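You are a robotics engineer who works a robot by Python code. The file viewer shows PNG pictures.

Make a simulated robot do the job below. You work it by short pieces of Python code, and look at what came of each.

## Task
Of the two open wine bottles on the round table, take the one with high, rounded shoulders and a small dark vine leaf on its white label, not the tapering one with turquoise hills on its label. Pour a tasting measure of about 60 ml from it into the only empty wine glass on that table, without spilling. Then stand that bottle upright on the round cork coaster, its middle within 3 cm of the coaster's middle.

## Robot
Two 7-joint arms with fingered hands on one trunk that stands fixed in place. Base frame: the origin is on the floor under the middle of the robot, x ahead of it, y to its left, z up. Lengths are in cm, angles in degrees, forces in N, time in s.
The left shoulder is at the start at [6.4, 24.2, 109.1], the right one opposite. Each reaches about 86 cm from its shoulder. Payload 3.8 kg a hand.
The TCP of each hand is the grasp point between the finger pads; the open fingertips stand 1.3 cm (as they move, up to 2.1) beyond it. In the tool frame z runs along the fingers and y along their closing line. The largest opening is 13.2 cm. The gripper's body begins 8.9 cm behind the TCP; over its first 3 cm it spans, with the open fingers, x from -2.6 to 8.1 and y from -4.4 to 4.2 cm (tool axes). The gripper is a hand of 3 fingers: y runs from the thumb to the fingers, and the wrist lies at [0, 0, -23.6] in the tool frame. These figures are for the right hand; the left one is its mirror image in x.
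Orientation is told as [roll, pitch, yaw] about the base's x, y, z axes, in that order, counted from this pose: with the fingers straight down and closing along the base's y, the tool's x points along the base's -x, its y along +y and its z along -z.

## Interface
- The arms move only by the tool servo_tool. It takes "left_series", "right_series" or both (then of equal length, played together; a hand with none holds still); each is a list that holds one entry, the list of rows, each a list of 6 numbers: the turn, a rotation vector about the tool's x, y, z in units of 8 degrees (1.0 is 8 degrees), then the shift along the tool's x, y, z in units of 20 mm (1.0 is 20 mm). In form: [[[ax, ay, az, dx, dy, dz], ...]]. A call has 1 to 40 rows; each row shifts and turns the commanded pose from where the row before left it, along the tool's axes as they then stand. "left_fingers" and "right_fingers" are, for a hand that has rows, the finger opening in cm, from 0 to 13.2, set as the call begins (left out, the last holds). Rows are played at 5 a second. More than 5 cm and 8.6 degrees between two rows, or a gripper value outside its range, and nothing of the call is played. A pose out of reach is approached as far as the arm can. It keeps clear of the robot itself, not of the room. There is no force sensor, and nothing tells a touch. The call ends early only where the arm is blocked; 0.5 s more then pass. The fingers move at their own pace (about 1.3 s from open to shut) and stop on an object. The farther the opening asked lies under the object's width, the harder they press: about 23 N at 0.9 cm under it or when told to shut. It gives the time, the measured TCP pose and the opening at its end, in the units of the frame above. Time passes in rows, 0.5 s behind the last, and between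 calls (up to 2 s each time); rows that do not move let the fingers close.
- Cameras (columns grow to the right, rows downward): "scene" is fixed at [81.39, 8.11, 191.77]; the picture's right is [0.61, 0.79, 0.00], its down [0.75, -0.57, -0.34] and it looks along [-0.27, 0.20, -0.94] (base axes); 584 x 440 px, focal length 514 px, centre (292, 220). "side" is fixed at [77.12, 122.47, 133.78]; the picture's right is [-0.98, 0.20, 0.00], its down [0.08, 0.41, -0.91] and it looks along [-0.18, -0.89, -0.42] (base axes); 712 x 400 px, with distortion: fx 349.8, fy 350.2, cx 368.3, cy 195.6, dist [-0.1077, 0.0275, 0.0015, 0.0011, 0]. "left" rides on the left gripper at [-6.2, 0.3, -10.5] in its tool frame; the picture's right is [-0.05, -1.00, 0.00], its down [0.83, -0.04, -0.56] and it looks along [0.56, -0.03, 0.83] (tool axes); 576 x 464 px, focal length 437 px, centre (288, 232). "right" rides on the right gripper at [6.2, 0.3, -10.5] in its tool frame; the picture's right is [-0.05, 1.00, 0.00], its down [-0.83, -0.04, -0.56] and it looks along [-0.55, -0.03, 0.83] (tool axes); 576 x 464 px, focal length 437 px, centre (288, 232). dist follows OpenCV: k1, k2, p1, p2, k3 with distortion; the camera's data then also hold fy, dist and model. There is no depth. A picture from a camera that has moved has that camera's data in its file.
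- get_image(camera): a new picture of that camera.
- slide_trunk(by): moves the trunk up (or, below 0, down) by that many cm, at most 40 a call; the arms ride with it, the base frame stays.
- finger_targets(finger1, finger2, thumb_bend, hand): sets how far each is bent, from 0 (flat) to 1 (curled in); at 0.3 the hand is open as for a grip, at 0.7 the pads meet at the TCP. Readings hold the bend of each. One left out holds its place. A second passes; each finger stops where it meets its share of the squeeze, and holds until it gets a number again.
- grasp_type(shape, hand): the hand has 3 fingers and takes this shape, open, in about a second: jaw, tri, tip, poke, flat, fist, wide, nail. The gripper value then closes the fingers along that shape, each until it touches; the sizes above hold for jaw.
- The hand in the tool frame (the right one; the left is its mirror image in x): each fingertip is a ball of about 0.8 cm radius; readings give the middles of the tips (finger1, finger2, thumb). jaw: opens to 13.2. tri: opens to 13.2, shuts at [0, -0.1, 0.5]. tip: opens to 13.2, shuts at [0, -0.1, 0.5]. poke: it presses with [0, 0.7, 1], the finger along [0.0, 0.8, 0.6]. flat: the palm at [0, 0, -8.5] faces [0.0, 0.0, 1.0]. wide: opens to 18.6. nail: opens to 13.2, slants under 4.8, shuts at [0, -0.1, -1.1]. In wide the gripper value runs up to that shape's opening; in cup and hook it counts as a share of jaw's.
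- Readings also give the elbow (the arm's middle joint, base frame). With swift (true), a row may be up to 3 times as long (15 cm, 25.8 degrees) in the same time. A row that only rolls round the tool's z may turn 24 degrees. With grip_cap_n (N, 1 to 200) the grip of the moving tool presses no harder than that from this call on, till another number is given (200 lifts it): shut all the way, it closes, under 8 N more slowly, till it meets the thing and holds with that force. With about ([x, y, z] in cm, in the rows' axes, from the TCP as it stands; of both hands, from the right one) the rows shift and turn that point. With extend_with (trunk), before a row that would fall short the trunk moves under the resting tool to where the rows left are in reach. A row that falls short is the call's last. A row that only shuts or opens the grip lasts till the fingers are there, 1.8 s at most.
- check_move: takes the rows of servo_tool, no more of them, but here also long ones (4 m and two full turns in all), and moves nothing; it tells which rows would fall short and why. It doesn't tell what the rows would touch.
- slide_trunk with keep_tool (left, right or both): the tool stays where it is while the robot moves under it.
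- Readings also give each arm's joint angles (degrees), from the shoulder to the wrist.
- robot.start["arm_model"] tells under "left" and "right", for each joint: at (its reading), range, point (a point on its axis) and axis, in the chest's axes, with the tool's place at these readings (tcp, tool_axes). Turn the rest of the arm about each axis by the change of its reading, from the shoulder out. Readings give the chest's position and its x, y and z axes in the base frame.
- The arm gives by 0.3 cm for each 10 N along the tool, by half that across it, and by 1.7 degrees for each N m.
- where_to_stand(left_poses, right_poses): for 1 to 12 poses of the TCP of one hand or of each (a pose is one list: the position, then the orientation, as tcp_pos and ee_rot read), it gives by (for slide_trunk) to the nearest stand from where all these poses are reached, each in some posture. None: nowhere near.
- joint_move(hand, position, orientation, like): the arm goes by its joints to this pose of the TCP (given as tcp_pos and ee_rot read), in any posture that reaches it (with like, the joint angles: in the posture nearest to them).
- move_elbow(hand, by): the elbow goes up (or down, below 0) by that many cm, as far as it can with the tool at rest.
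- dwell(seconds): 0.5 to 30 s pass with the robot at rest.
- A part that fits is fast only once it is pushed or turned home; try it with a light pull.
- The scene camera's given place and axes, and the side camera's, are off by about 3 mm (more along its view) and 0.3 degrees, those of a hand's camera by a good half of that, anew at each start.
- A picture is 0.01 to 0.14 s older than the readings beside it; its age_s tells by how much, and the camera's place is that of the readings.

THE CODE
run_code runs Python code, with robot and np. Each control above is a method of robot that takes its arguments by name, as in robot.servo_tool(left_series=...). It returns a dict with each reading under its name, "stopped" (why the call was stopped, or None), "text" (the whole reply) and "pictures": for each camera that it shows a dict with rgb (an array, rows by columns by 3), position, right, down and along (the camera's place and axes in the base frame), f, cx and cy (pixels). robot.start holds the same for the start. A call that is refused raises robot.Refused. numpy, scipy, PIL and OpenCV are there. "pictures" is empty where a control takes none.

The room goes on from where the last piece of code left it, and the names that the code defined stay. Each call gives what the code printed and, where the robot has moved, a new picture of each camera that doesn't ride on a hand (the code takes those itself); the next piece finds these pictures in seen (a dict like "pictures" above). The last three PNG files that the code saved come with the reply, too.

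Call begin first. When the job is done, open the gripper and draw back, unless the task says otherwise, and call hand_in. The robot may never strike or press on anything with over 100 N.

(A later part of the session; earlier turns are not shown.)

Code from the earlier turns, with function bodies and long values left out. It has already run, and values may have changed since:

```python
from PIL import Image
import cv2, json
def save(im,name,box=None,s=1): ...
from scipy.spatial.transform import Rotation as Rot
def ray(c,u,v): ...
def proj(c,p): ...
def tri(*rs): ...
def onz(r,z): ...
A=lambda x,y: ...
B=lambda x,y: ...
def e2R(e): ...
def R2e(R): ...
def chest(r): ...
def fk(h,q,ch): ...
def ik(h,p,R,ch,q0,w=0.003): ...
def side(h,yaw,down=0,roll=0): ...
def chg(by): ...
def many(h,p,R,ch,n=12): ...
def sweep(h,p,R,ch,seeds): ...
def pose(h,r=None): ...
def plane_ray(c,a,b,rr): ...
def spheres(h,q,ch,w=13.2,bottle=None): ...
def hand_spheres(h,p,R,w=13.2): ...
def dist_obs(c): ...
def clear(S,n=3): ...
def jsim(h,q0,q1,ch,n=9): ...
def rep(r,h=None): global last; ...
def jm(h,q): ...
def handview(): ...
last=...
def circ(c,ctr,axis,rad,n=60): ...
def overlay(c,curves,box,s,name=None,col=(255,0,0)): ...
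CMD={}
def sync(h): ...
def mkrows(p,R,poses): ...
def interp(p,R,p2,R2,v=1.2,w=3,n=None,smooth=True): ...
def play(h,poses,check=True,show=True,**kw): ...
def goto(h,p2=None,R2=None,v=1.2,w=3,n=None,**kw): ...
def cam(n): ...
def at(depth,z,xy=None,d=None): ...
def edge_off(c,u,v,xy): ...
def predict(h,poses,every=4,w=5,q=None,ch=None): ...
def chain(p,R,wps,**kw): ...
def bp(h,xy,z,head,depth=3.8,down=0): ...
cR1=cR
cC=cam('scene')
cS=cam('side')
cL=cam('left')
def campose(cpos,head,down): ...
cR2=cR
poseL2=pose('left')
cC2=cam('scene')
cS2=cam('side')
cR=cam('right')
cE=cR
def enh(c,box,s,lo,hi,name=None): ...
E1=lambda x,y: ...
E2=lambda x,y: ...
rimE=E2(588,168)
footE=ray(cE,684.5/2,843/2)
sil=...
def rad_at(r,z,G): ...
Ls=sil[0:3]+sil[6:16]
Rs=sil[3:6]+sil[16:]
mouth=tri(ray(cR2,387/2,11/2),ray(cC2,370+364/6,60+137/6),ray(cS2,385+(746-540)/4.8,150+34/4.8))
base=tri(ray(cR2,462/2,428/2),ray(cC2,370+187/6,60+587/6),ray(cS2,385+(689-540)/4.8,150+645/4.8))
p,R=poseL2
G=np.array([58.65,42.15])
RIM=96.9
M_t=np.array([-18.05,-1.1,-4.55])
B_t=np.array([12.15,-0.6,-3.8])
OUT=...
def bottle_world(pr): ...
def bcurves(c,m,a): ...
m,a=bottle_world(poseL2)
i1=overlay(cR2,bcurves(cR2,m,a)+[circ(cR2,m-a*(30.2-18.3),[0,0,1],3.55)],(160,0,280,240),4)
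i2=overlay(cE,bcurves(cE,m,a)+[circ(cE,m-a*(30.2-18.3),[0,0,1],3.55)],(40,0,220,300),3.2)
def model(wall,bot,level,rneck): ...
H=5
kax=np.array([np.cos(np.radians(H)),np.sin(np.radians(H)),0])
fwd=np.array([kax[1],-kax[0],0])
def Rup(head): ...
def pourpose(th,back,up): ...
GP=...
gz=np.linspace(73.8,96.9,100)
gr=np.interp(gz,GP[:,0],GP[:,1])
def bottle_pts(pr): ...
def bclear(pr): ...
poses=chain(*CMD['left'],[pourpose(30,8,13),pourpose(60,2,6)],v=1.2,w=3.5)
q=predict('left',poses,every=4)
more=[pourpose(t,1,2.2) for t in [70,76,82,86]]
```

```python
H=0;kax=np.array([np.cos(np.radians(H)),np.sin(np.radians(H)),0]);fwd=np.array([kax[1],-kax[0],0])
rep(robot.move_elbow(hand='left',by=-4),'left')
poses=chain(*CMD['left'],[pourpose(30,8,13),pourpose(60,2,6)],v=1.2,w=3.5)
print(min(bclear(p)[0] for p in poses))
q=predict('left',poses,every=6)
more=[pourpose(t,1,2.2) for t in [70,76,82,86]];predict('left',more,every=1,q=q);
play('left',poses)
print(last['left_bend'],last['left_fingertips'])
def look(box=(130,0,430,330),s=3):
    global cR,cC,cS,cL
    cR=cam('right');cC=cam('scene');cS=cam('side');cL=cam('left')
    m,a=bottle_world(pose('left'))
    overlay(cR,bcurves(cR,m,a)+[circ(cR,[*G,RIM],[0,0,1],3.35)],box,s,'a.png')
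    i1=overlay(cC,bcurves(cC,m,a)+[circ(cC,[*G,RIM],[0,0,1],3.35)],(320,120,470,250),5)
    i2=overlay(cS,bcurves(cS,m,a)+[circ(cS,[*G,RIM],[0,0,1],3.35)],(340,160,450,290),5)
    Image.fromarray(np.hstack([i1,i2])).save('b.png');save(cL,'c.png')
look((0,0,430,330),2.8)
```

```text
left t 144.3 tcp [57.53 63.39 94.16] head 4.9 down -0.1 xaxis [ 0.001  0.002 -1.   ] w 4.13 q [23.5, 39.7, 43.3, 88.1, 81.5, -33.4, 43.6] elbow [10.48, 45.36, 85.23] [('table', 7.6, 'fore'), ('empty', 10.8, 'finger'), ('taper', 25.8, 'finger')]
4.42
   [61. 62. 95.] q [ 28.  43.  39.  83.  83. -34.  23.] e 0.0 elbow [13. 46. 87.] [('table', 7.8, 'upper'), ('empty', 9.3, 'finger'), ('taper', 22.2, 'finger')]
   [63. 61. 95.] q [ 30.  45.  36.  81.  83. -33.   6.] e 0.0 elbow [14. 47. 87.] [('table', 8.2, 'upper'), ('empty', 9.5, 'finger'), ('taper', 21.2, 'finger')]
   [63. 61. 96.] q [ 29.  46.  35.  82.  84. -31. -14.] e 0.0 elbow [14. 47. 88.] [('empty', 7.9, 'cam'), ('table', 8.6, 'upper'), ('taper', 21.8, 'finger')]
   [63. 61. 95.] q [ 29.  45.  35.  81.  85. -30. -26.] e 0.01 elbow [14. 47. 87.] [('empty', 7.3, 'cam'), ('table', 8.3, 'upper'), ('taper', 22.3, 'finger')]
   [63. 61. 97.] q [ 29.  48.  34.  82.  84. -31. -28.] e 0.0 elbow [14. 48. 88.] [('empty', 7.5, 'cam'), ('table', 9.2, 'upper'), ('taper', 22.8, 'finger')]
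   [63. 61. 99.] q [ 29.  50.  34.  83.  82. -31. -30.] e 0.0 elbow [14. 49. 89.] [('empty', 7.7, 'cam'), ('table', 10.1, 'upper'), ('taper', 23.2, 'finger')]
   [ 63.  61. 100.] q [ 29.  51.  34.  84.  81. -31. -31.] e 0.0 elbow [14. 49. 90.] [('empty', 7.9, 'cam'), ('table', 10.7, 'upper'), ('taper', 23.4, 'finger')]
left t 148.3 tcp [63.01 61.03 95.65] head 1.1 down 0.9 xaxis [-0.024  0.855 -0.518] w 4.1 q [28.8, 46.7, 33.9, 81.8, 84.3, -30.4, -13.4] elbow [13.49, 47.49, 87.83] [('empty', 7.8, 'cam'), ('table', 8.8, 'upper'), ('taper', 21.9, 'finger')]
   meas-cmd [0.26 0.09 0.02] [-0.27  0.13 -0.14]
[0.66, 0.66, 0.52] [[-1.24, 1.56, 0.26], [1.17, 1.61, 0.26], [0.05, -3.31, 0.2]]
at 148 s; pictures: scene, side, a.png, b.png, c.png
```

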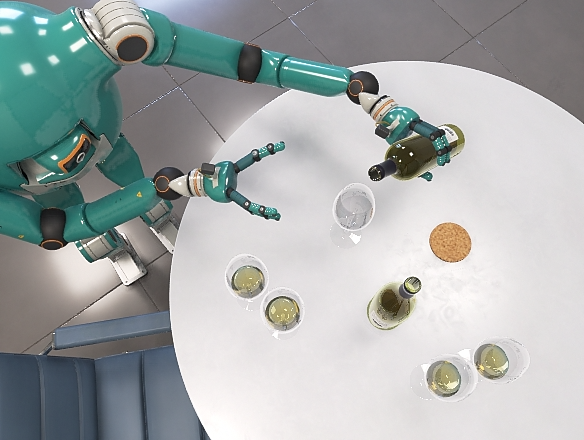

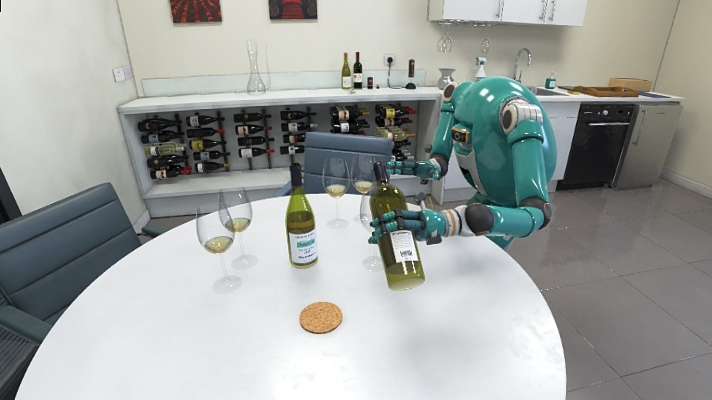

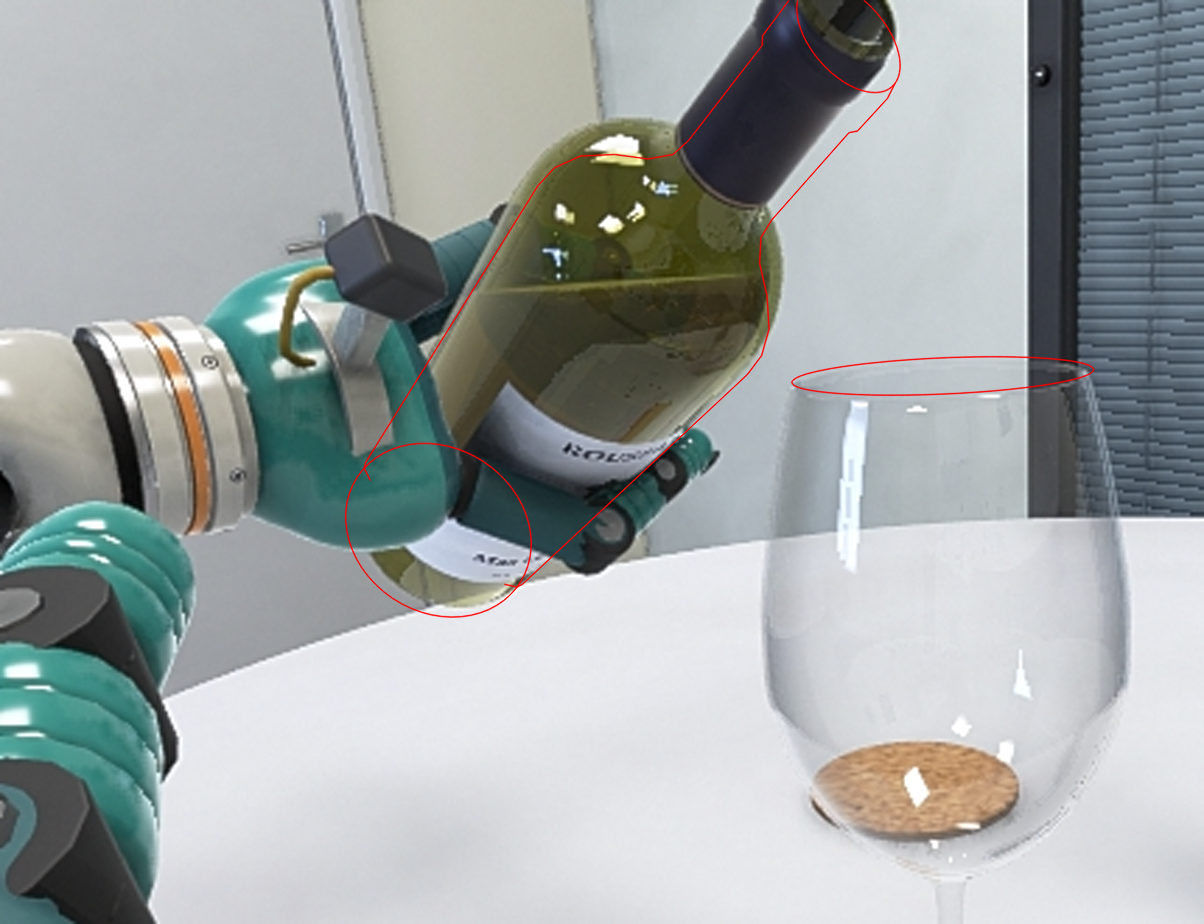

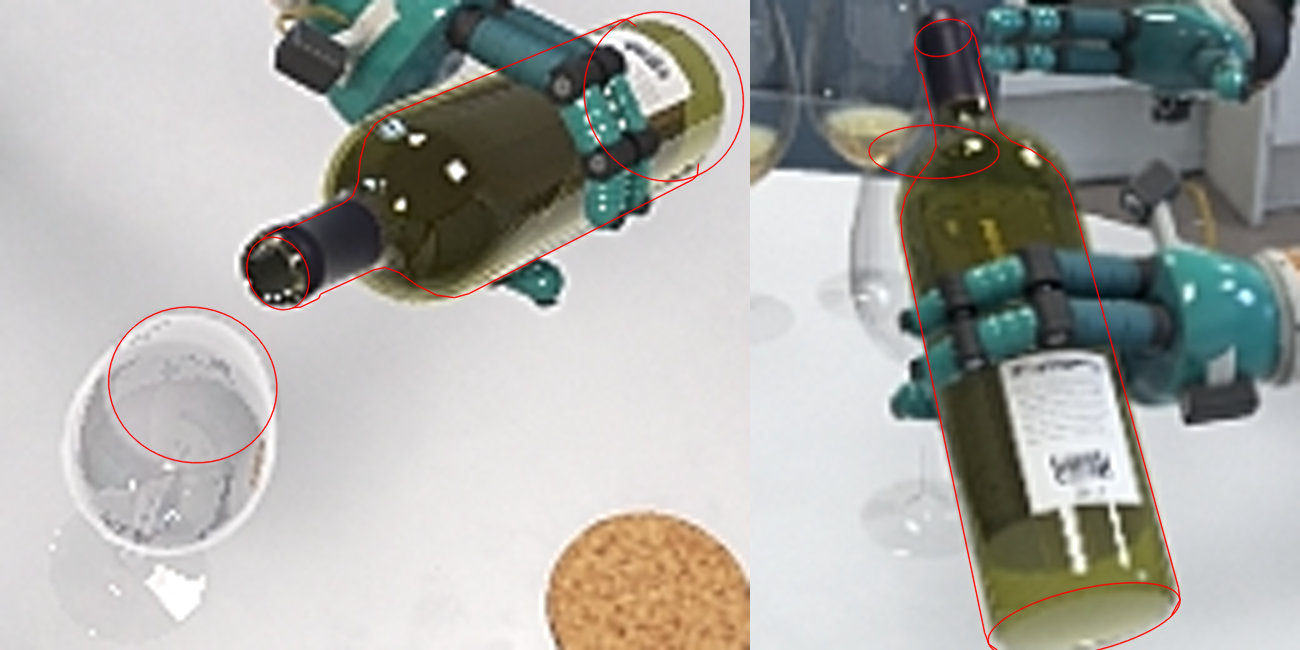

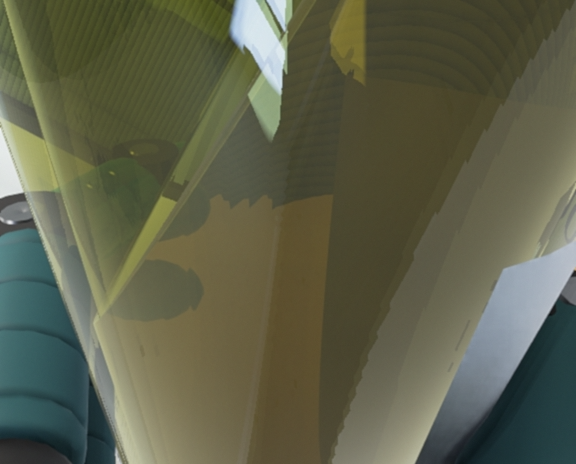

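```python
poses=chain(*CMD['left'],[pourpose(73,1.2,2.8)],v=0.6,w=1.5)
print(min(bclear(p)[0] for p in poses))
play('left',poses)
print(last['left_bend'],last['left_fingertips'])
look((180,20,420,220),5)
```

```text
1.96
left t 151.2 tcp [62.92 61.3  96.6 ] head 1.5 down 0.3 xaxis [-0.027  0.951 -0.307] w 4.1 q [29.4, 46.9, 34.7, 82.1, 83.1, -30.8, -25.4] elbow [13.53, 47.4, 87.9] [('empty', 7.4, 'cam'), ('table', 8.9, 'upper'), ('taper', 22.6, 'finger')]
   meas-cmd [ 0.17 -0.04  0.2 ] [ 0.05 -0.14  0.15]
[0.66, 0.66, 0.52] [[-1.24, 1.56, 0.26], [1.17, 1.61, 0.26], [0.05, -3.31, 0.2]]
at 151 s; pictures: scene, side, a.png, b.png, c.png
```

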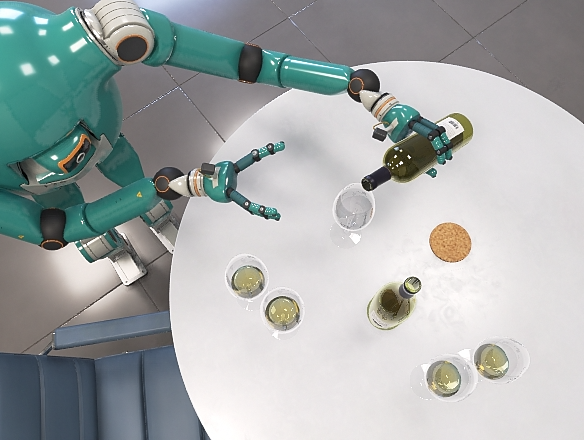

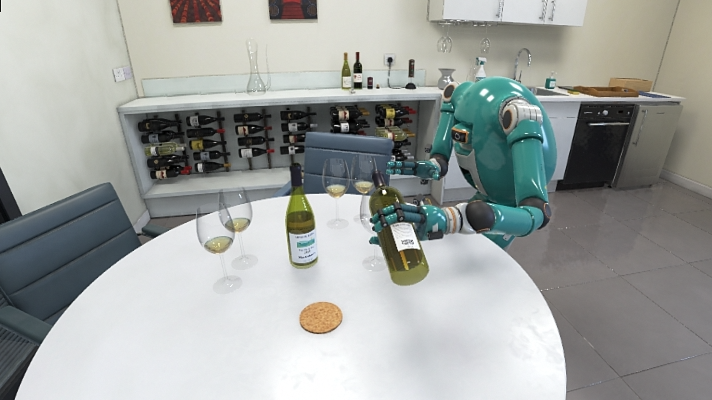

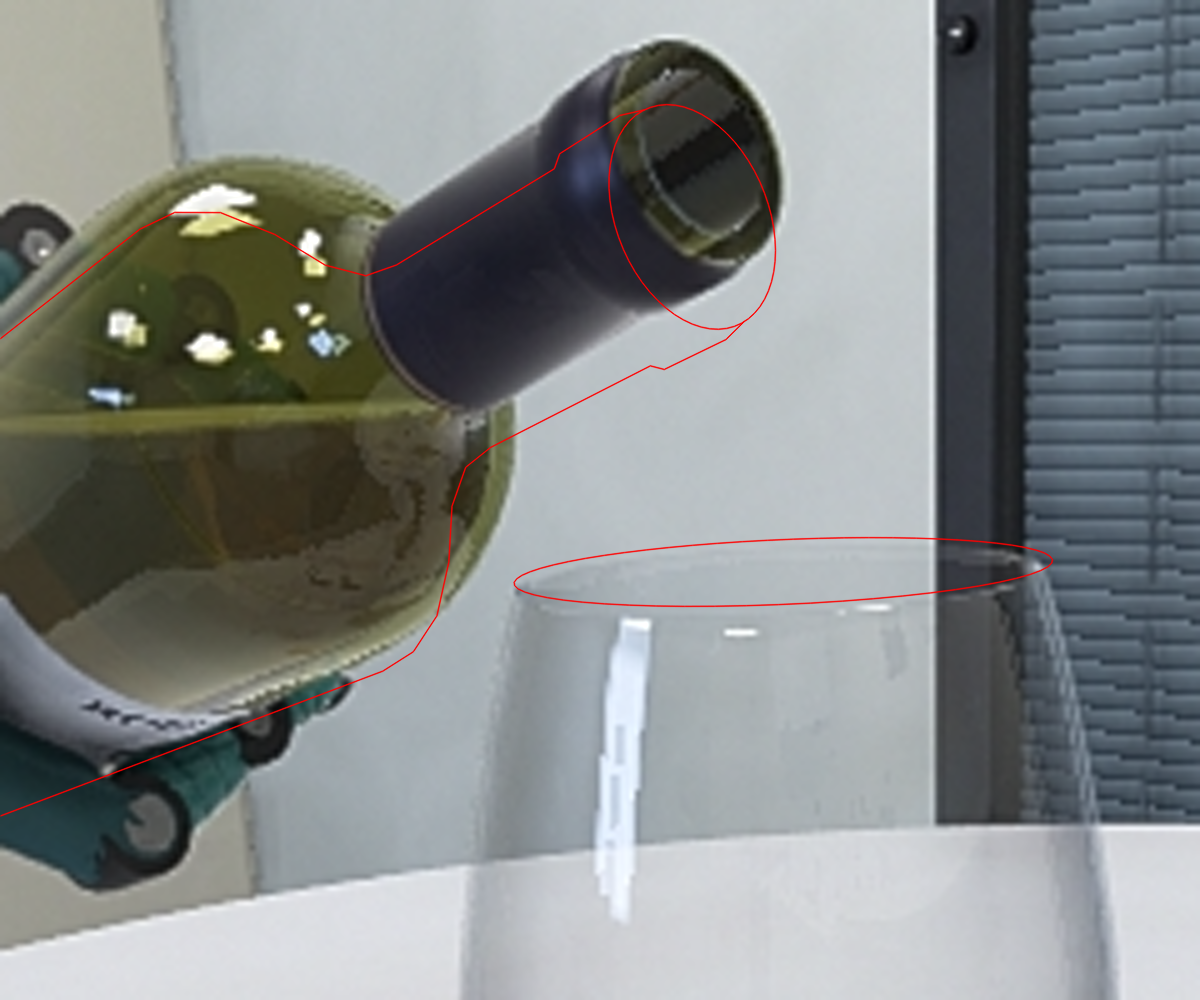

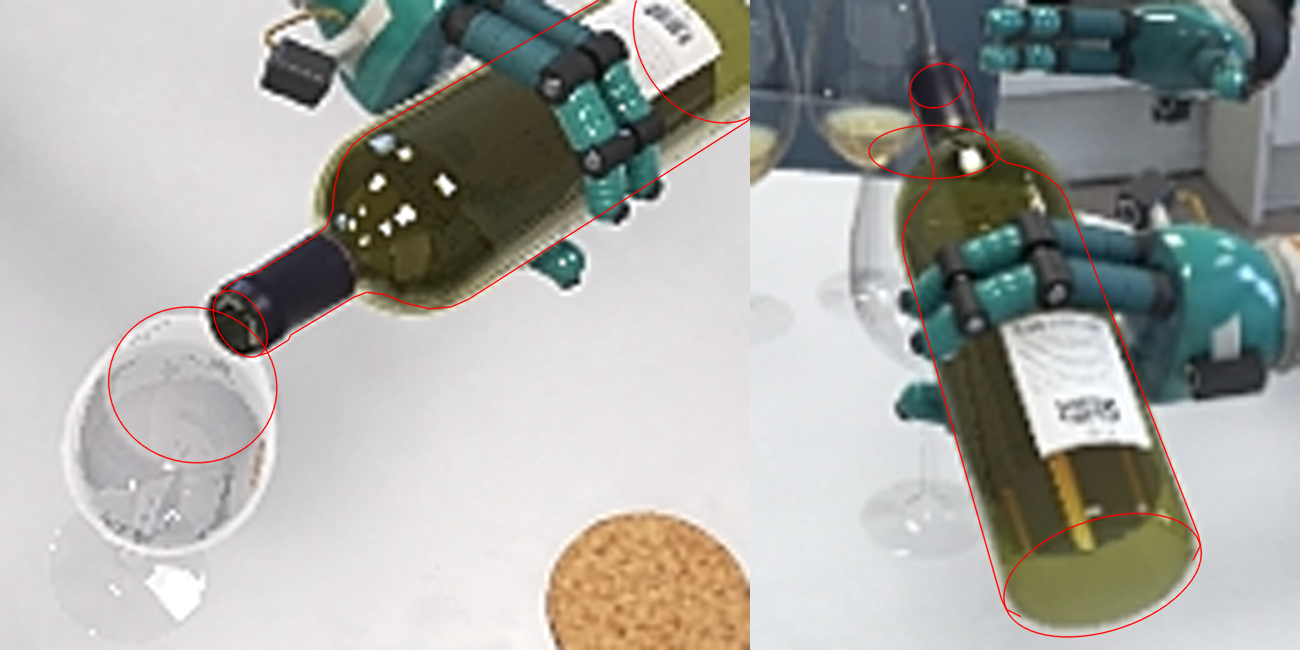

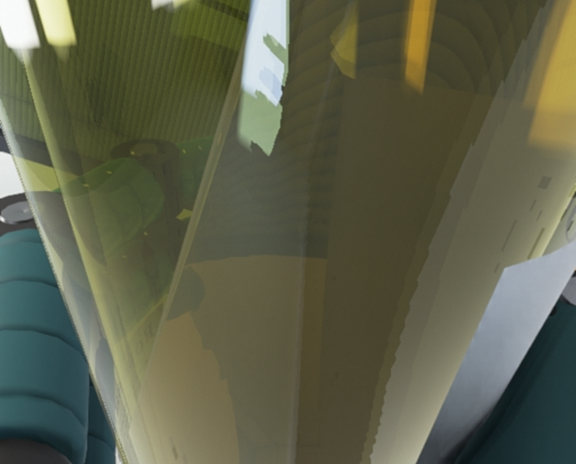

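```python
mm=tri(ray(cR,180+696/5,20+153/5),ray(cC,320+234/5,120+323/5));rm=tri(ray(cR,262+588/8,115+168/8),ray(cC,320+192/5,120+387/5))
print(mm,rm,mm[0]-rm[0]);m,a=bottle_world(pose('left'));print('model',m-[*G,RIM],np.degrees(np.arccos(a[2])))
for u,v in [(20,432),(200,420),(400,405)]:
    o,d=ray(cR,180+u/5,20+v/5);print([(t,(o+d*t).round(1)) for t in (31,35)])
V0,vol=model(0.35,2,18.3,1.1)
from scipy.optimize import brentq
print([(t,round(brentq(lambda h:vol(t,h)-V0,-8,3),2)) for t in [70,72,74,76,78,79,80,81,82,83]])
# gauge
ZI=np.array([84.35,84.5,85,85.5,86,86.5,87,87.5,88,88.5,89,90]);RI=np.array([0.05,0.6,1.35,1.93,2.46,2.93,3.25,3.5,3.73,3.94,4.08,4.25])
zz=np.arange(84.35,90,0.01);VV=np.cumsum(np.pi*np.interp(zz,ZI,RI)**2*0.01)
def volz(z): return float(np.interp(z,zz,VV))
def yel(im):
    im=im.astype(float);return (im[...,0]+im[...,1])/2-im[...,2]
Image.fromarray(np.clip(yel(cR2['rgb'])*6+60,0,255).astype(np.uint8)).resize((1152,928)).save('a.png')
Image.fromarray(np.clip(yel(cR['rgb'])*6+60,0,255).astype(np.uint8)).resize((1152,928)).save('b.png')
```

```text
(array([ 58.78,  43.36, 101.79]), [0.13, 0.13]) (array([58.69, 42.15, 96.73]), [0.05, 0.05]) [0.09 1.21 5.06]
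model [0.20490437 1.52257892 4.22371789] 73.04647913695689
[(31, array([52.7, 50.3, 99. ])), (35, array([54.6, 53.8, 98.8]))]
[(31, array([54.7, 49. , 99. ])), (35, array([56.9, 52.4, 98.8]))]
[(31, array([56.9, 47.5, 99. ])), (35, array([59.4, 50.7, 98.9]))]
[(70, -2.71), (72, -2.24), (74, -1.76), (76, -1.27), (78, -0.75), (79, -0.49), (80, -0.23), (81, 0.04), (82, 0.32), (83, 0.59)]
at 151 s; pictures: a.png, b.png
```

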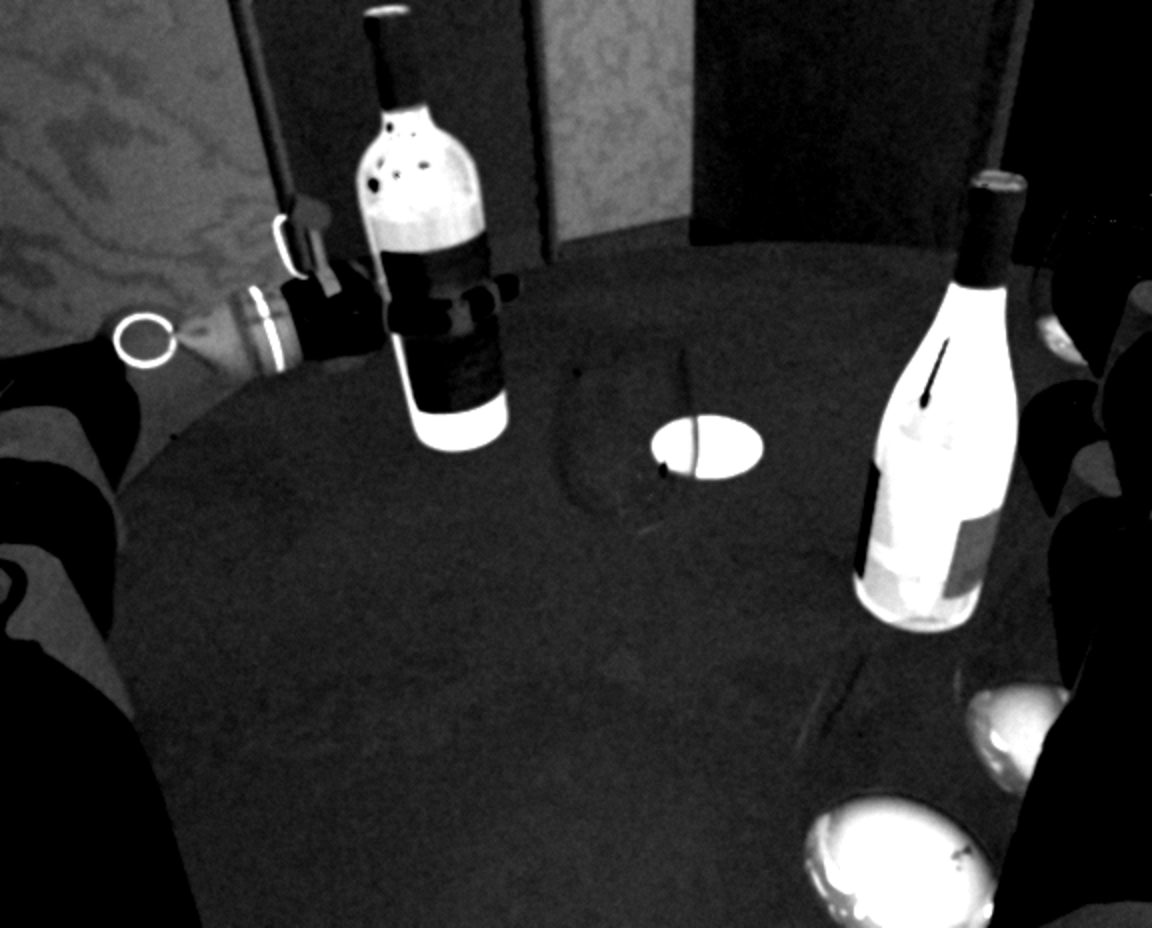

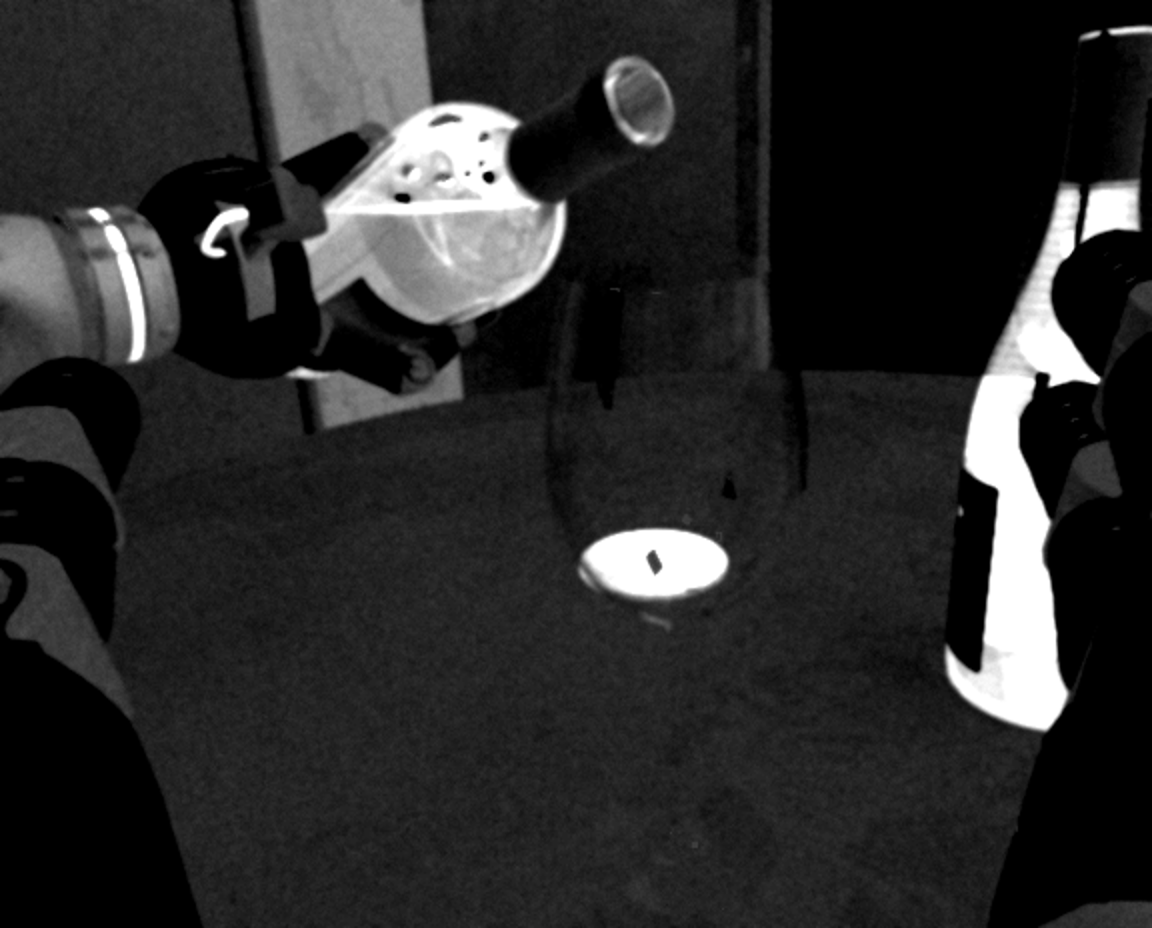

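```python
import time
RUP=Rup(H);RIM=96.75
pc,Rc=CMD['left'];Mc_t=Rc.T@(mm[0]-pc)
p,R=pose('left');M_t=R.T@(mm[0]-p);B_t=M_t+np.array([30.2,0.1,0.6]);print(M_t,Mc_t)
def pourpose(th,back=0.9,up=1.8):
    R=Rot.from_rotvec(kax*np.radians(th)).as_matrix()@RUP
    t=np.radians(th);dn=fwd*np.cos(t)-np.array([0,0,1])*np.sin(t)
    lip=np.array([*G,RIM+up])-fwd*back
    return lip-1.3*dn-R@Mc_t,R
poses=chain(*CMD['left'],[pourpose(77.5)],v=0.4,w=0.7)
print([bclear(p)[0] for p in poses])
play('left',poses)
look((180,20,420,220),5)
ref=cR
X0,X1,Y0,Y1=265,410,140,320
levels=np.arange(84.4,89.6,0.05);masks=[]
for z in levels:
    uv=np.vstack([circ(ref,[*G,z1],[0,0,1],np.interp(z1,ZI,RI)) for z1 in np.linspace(84.35,z,12)])-[X0+.5,Y0+.5]
    mk=np.zeros((Y1-Y0,X1-X0),np.uint8);cv2.fillConvexPoly(mk,np.round(cv2.convexHull(uv.astype(np.float32))*16).astype(np.int32),1,cv2.LINE_8,4);masks.append(mk)
valid=1-cv2.dilate((yel(ref['rgb'])[Y0:Y1,X0:X1]>12).astype(np.uint8),np.ones((5,5)))
MK=np.array([(mk*valid).ravel() for mk in masks],np.float32)
def blue(c):
    b=c['rgb'][...,2].astype(np.float32);return cv2.blur(b[Y0:Y1,X0:X1],(2,2))/np.median(b[260:330,410:450])
bref=blue(ref)
def gauge(c):
    d=1-blue(c)/bref
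    f=np.clip(d/0.14,0,1)-0.5
    sc=MK@f.ravel();k=int(np.argmax(sc))
    col=d[25:85,30:125].mean(0)
    return (volz(levels[k]) if sc[k]>5 else 0.),levels[k],float(col.max())
t0=time.time();c=cam('right');t1=time.time();print(gauge(c),t1-t0,time.time()-t1,c['age_s'])
```

```text
[-18.55012838  -0.56180772  -4.63642202] [-18.66606384  -0.40847622  -4.43511531]
[2.3, 2.06, 1.79, 1.49, 1.21, 0.98, 0.81]
left t 153.1 tcp [62.72 61.54 96.06] head 1.2 down 0.4 xaxis [-0.022  0.972 -0.235] w 4.03 q [29.1, 46.8, 35.0, 81.2, 85.2, -31.1, -32.1] elbow [13.34, 47.4, 87.58] [('empty', 7.6, 'cam'), ('table', 8.9, 'upper'), ('taper', 23.2, 'finger')]
   meas-cmd [ 0.1  -0.14  0.21] [-0.16  0.07 -0.18]
(0.0, np.float64(84.4), 0.020750265568494797) 0.9240169525146484 0.0023910999298095703 0.019
at 154 s; pictures: scene, side, a.png, b.png, c.png
```

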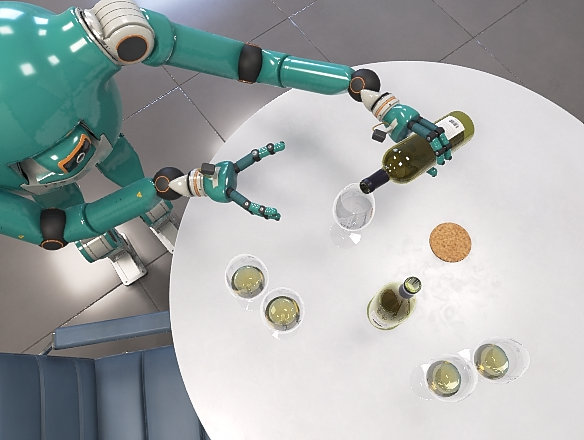

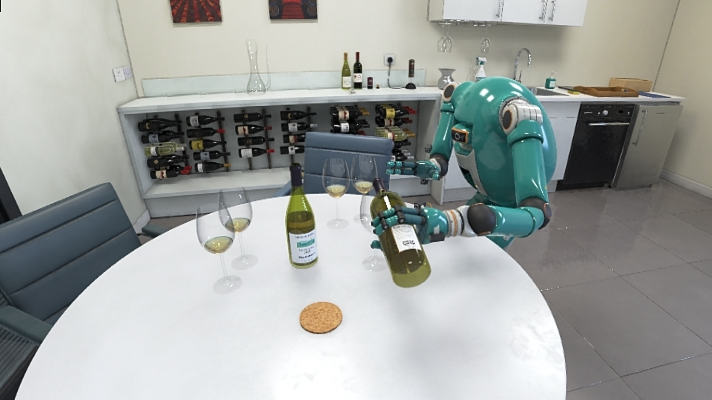

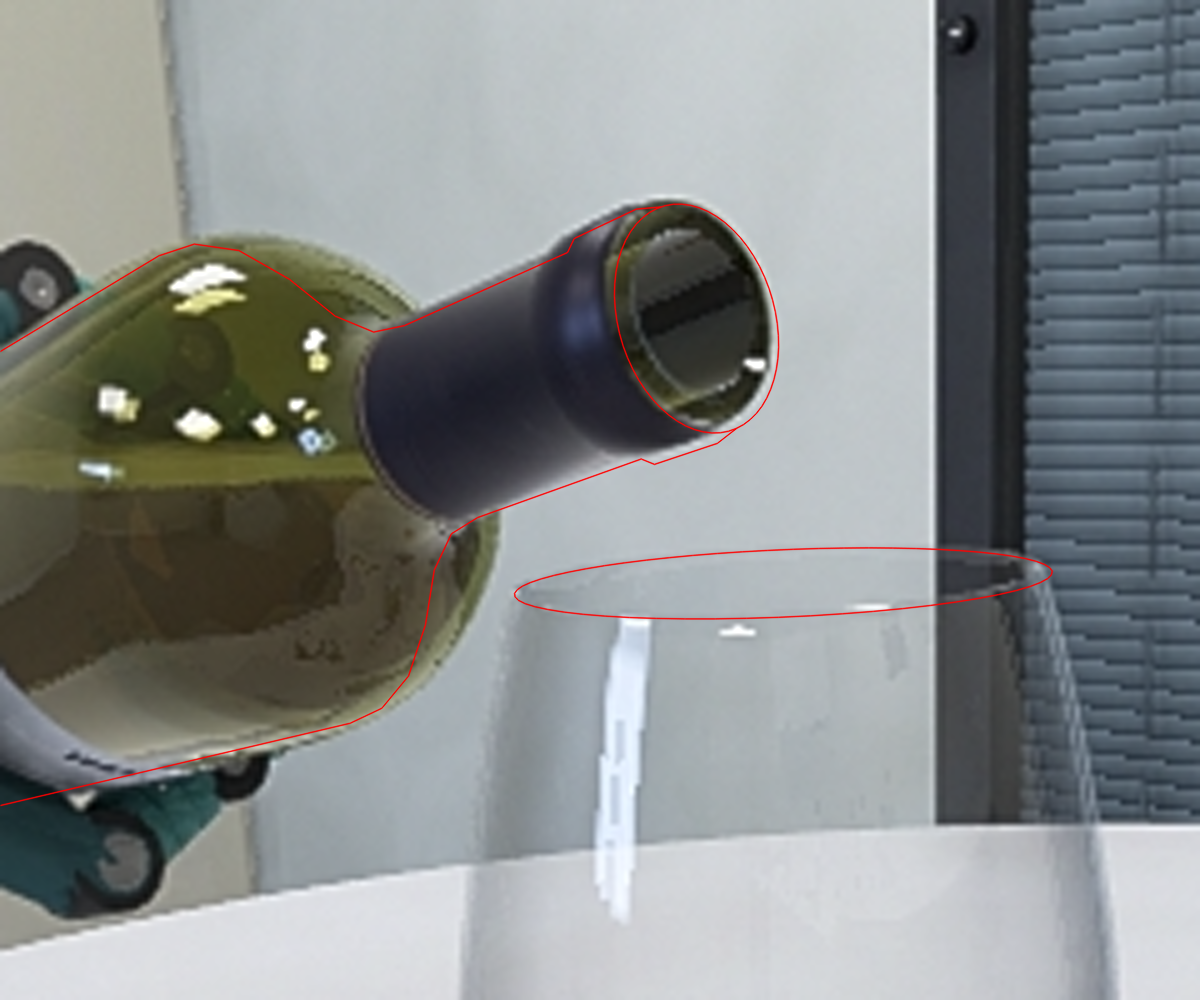

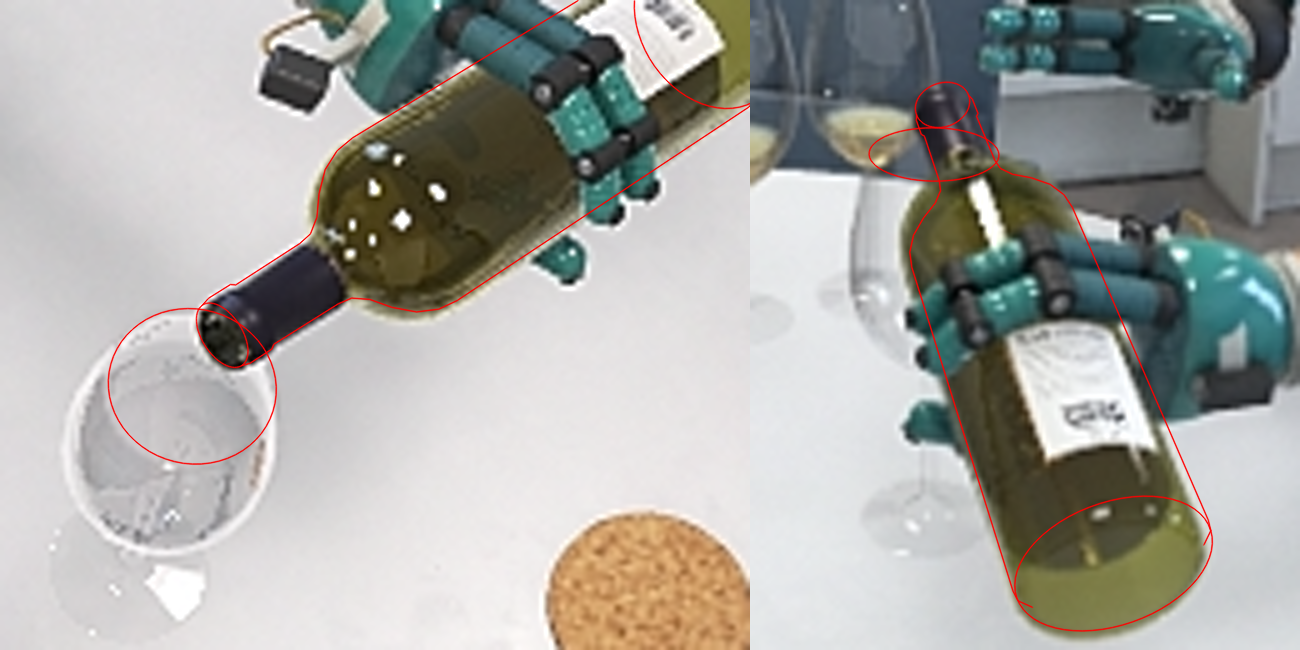

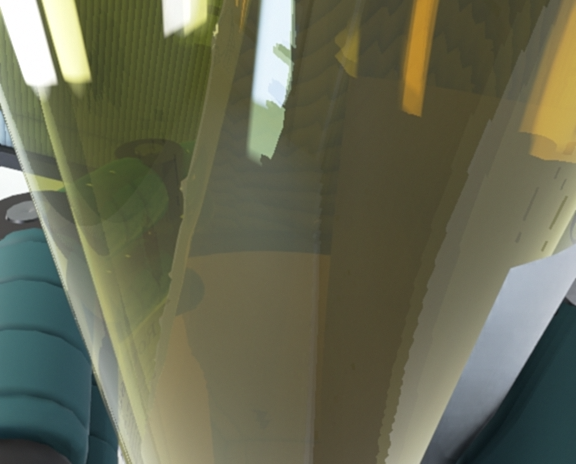

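```python
log=[];frames=[]
def tilt(ths,**kw):
    return play('left',[pourpose(t,0.7,1.9) for t in ths],check=False,show=False)
def watch(th):
    r=robot.get_image(camera='right');c=r['pictures']['right'];V,z,st=gauge(c)
    t=r.get('clock',last['clock']);log.append((t,th,round(V,1),round(float(z),2),round(st,3)));frames.append(c);return t,V,st
th=79.2
try:
    tilt([78.1,78.7,79.2]);t,V,st=watch(th);tstart=None;t00=t;hist=[(t,V)]
    for i in range(40):
        flowing=st>0.05 or V>1
        if flowing and tstart is None: tstart=t;thon=th
        rate=(hist[-1][1]-hist[-2][1])/max(hist[-1][0]-hist[-2][0],0.2) if len(hist)>1 else 0
        if V+max(rate,0)*1.0>=42 or (tstart is not None and t-tstart>5.5) or t-t00>13: break
        if th<82.3 and (tstart is None or (th<thon+1.3 and rate<10)):
            th=min(th+0.7,82.3);tilt([th])
        else:
            last=robot.dwell(seconds=0.5)
        t,V,st=watch(th);hist.append((t,V))
finally:
    tilt([th-2.5,th-5,75.5,75])
last=robot.dwell(seconds=1);watch(75)
for l in log: print(l)
sel=frames[-12:]
ims=[overlay(c,[],(255,55,415,325),1.5) for c in sel]
while len(ims)%6: ims.append(ims[0]*0)
Image.fromarray(np.vstack([np.hstack(ims[i:i+6]) for i in range(0,len(ims),6)])).save('a.png')
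z=log[-1][3]
overlay(frames[-1],[circ(ref,[*G,z],[0,0,1],np.interp(z,ZI,RI))],(262,200,412,330),8,'b.png');
```

```text
(154.6, 79.2, 0.0, 84.4, 0.008)
(155.6, 79.9, 0.0, 84.4, 0.013)
(156.7, 80.60000000000001, 0.0, 84.4, 0.013)
(157.7, 81.30000000000001, 0.0, 84.4, 0.03)
(158.5, 82.00000000000001, 0.0, 84.4, 0.023)
(159.5, 82.3, 0.0, 84.4, 0.022)
(160.4, 82.3, 0.0, 84.4, 0.02)
(160.9, 82.3, 0.0, 84.4, 0.034)
(161.4, 82.3, 0.0, 84.4, 0.016)
(161.9, 82.3, 0.0, 84.4, 0.016)
(162.4, 82.3, 0.0, 84.4, 0.02)
(162.9, 82.3, 0.0, 84.4, 0.03)
(163.4, 82.3, 0.0, 84.4, 0.018)
(163.9, 82.3, 0.0, 84.4, 0.016)
(164.5, 82.3, 0.0, 84.4, 0.045)
(165.0, 82.3, 0.0, 84.4, 0.019)
(165.5, 82.3, 0.0, 84.4, 0.044)
(166.0, 82.3, 0.0, 84.4, 0.018)
(166.5, 82.3, 0.0, 84.4, 0.017)
(167.0, 82.3, 0.0, 84.4, 0.016)
(167.5, 82.3, 0.0, 84.4, 0.017)
(168.0, 82.3, 0.0, 84.4, 0.018)
(170.3, 75, 0.0, 84.4, 0.008)
at 170 s; pictures: scene, side, a.png, b.png
```

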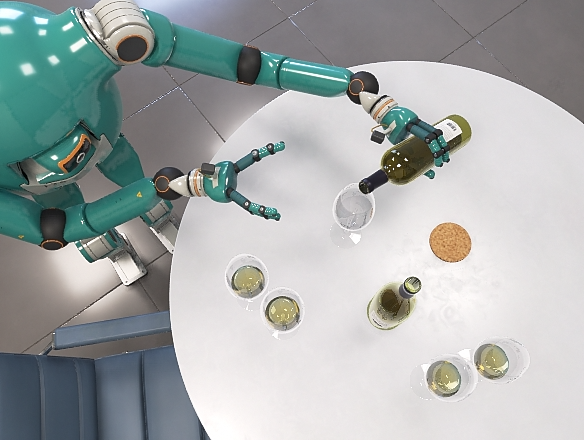

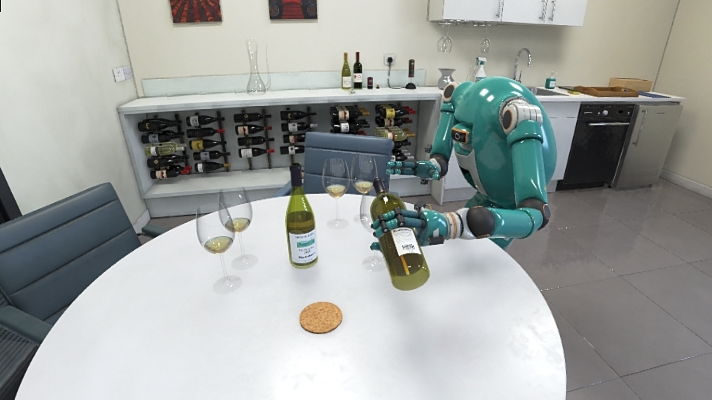

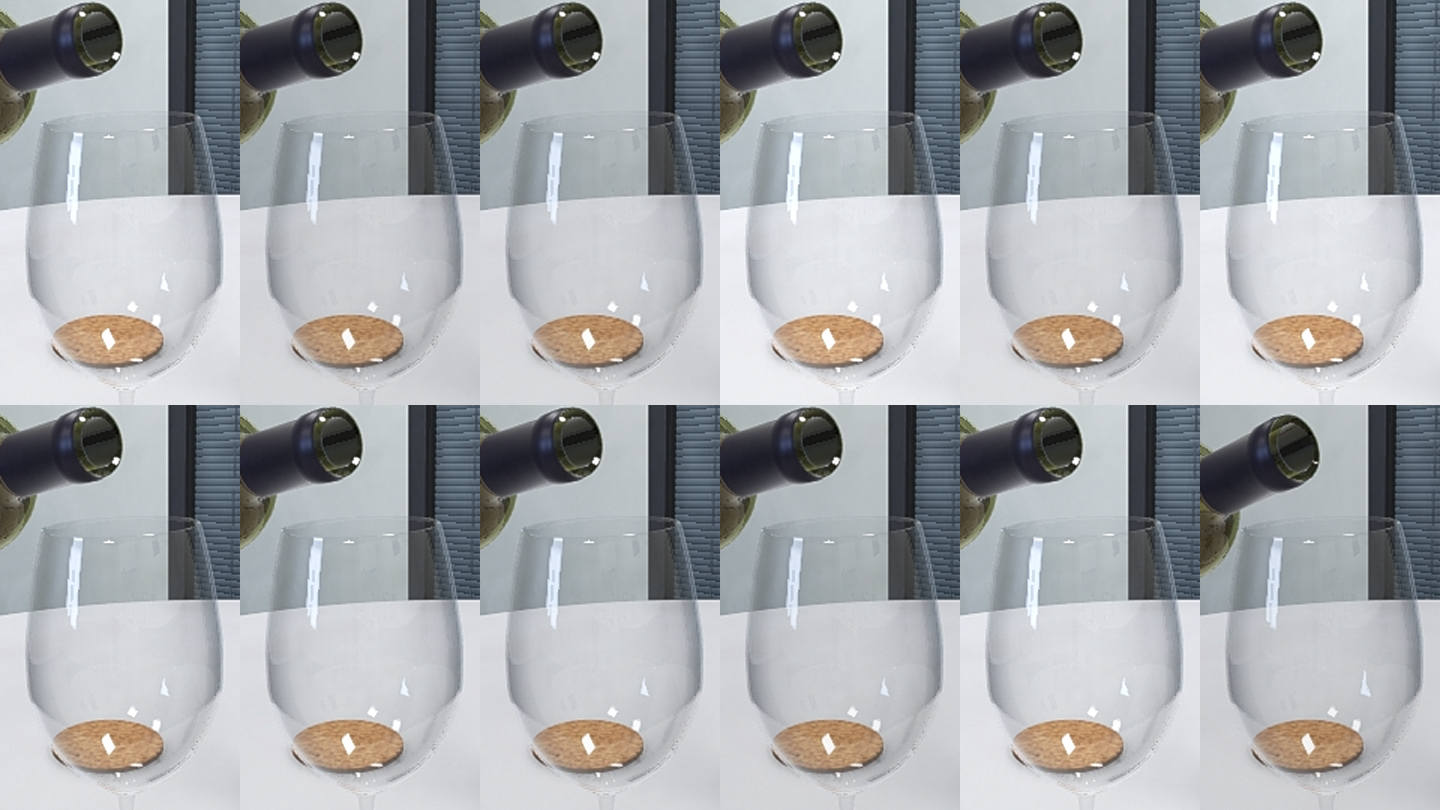

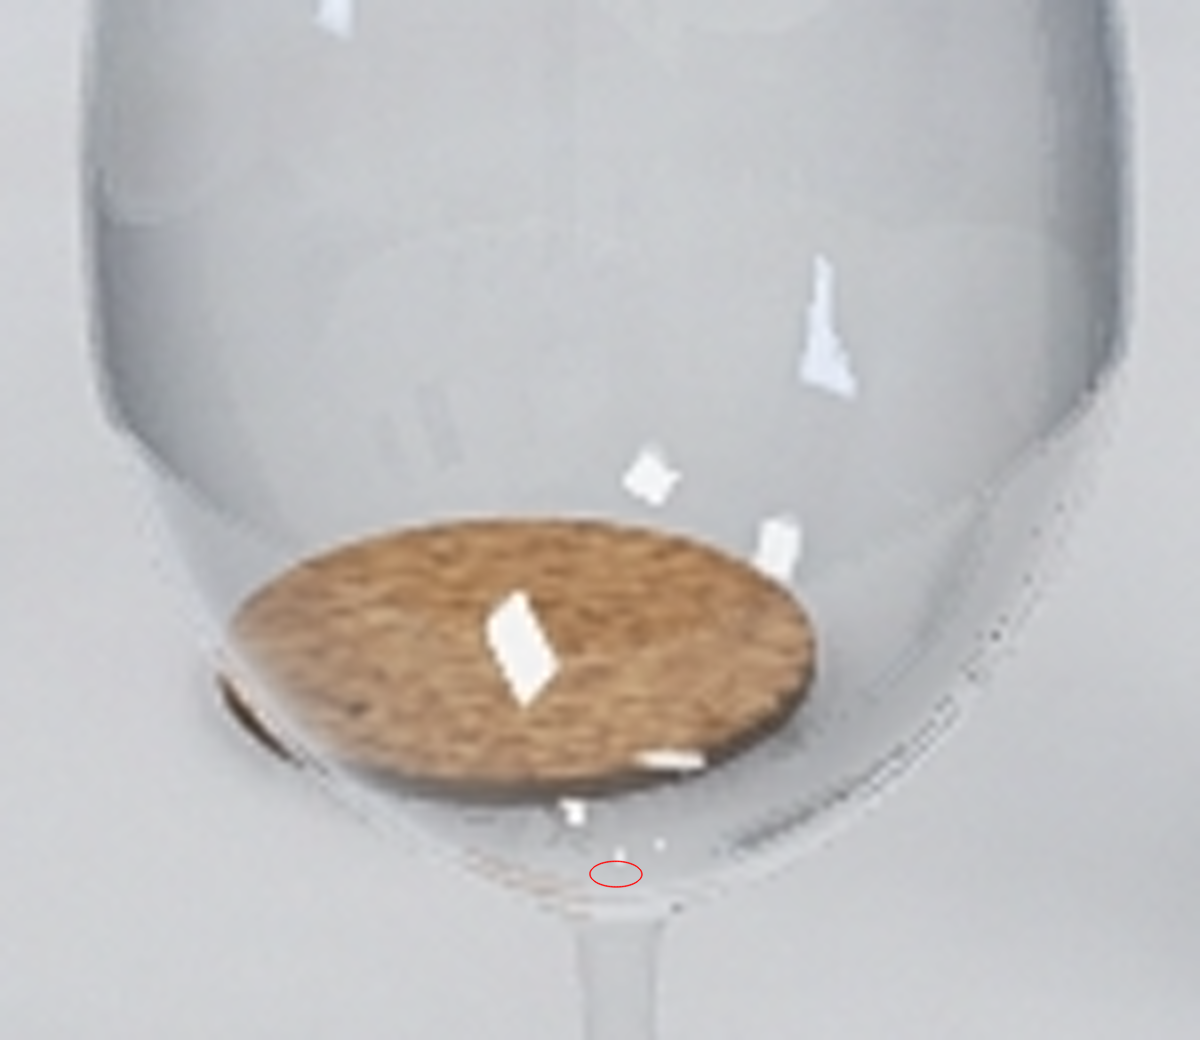

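```python
overlay(frames[-2],[],(140,30,380,190),5,'a.png');
Image.fromarray(np.vstack([overlay(frames[i],[],(140,45,380,125),4) for i in (0,3,5,-2)])).save('b.png')
rep(last,'left');print(last['left_bend'],last['left_fingertips'])
p,R=pose('left');print((p-CMD['left'][0]).round(2),np.degrees(Rot.from_matrix(R@CMD['left'][1].T).as_rotvec()).round(2))
save(cam('left'),'c.png')
```

```text
left t 170.3 tcp [62.67 61.35 95.24] head 1.2 down 0.2 xaxis [-0.022  0.961 -0.274] w 3.98 q [29.1, 45.7, 35.1, 81.1, 86.0, -30.9, -31.8] elbow [13.47, 47.15, 87.41] [('empty', 7.4, 'cam'), ('table', 8.4, 'upper'), ('taper', 22.8, 'finger')]
[0.67, 0.67, 0.51] [[-1.2, 1.43, 0.3], [1.21, 1.39, 0.27], [0.04, -3.44, 0.18]]
[0.05 0.   0.1 ] [ 0.05 -0.19 -0.13]
at 170 s; pictures: a.png, b.png, c.png
```

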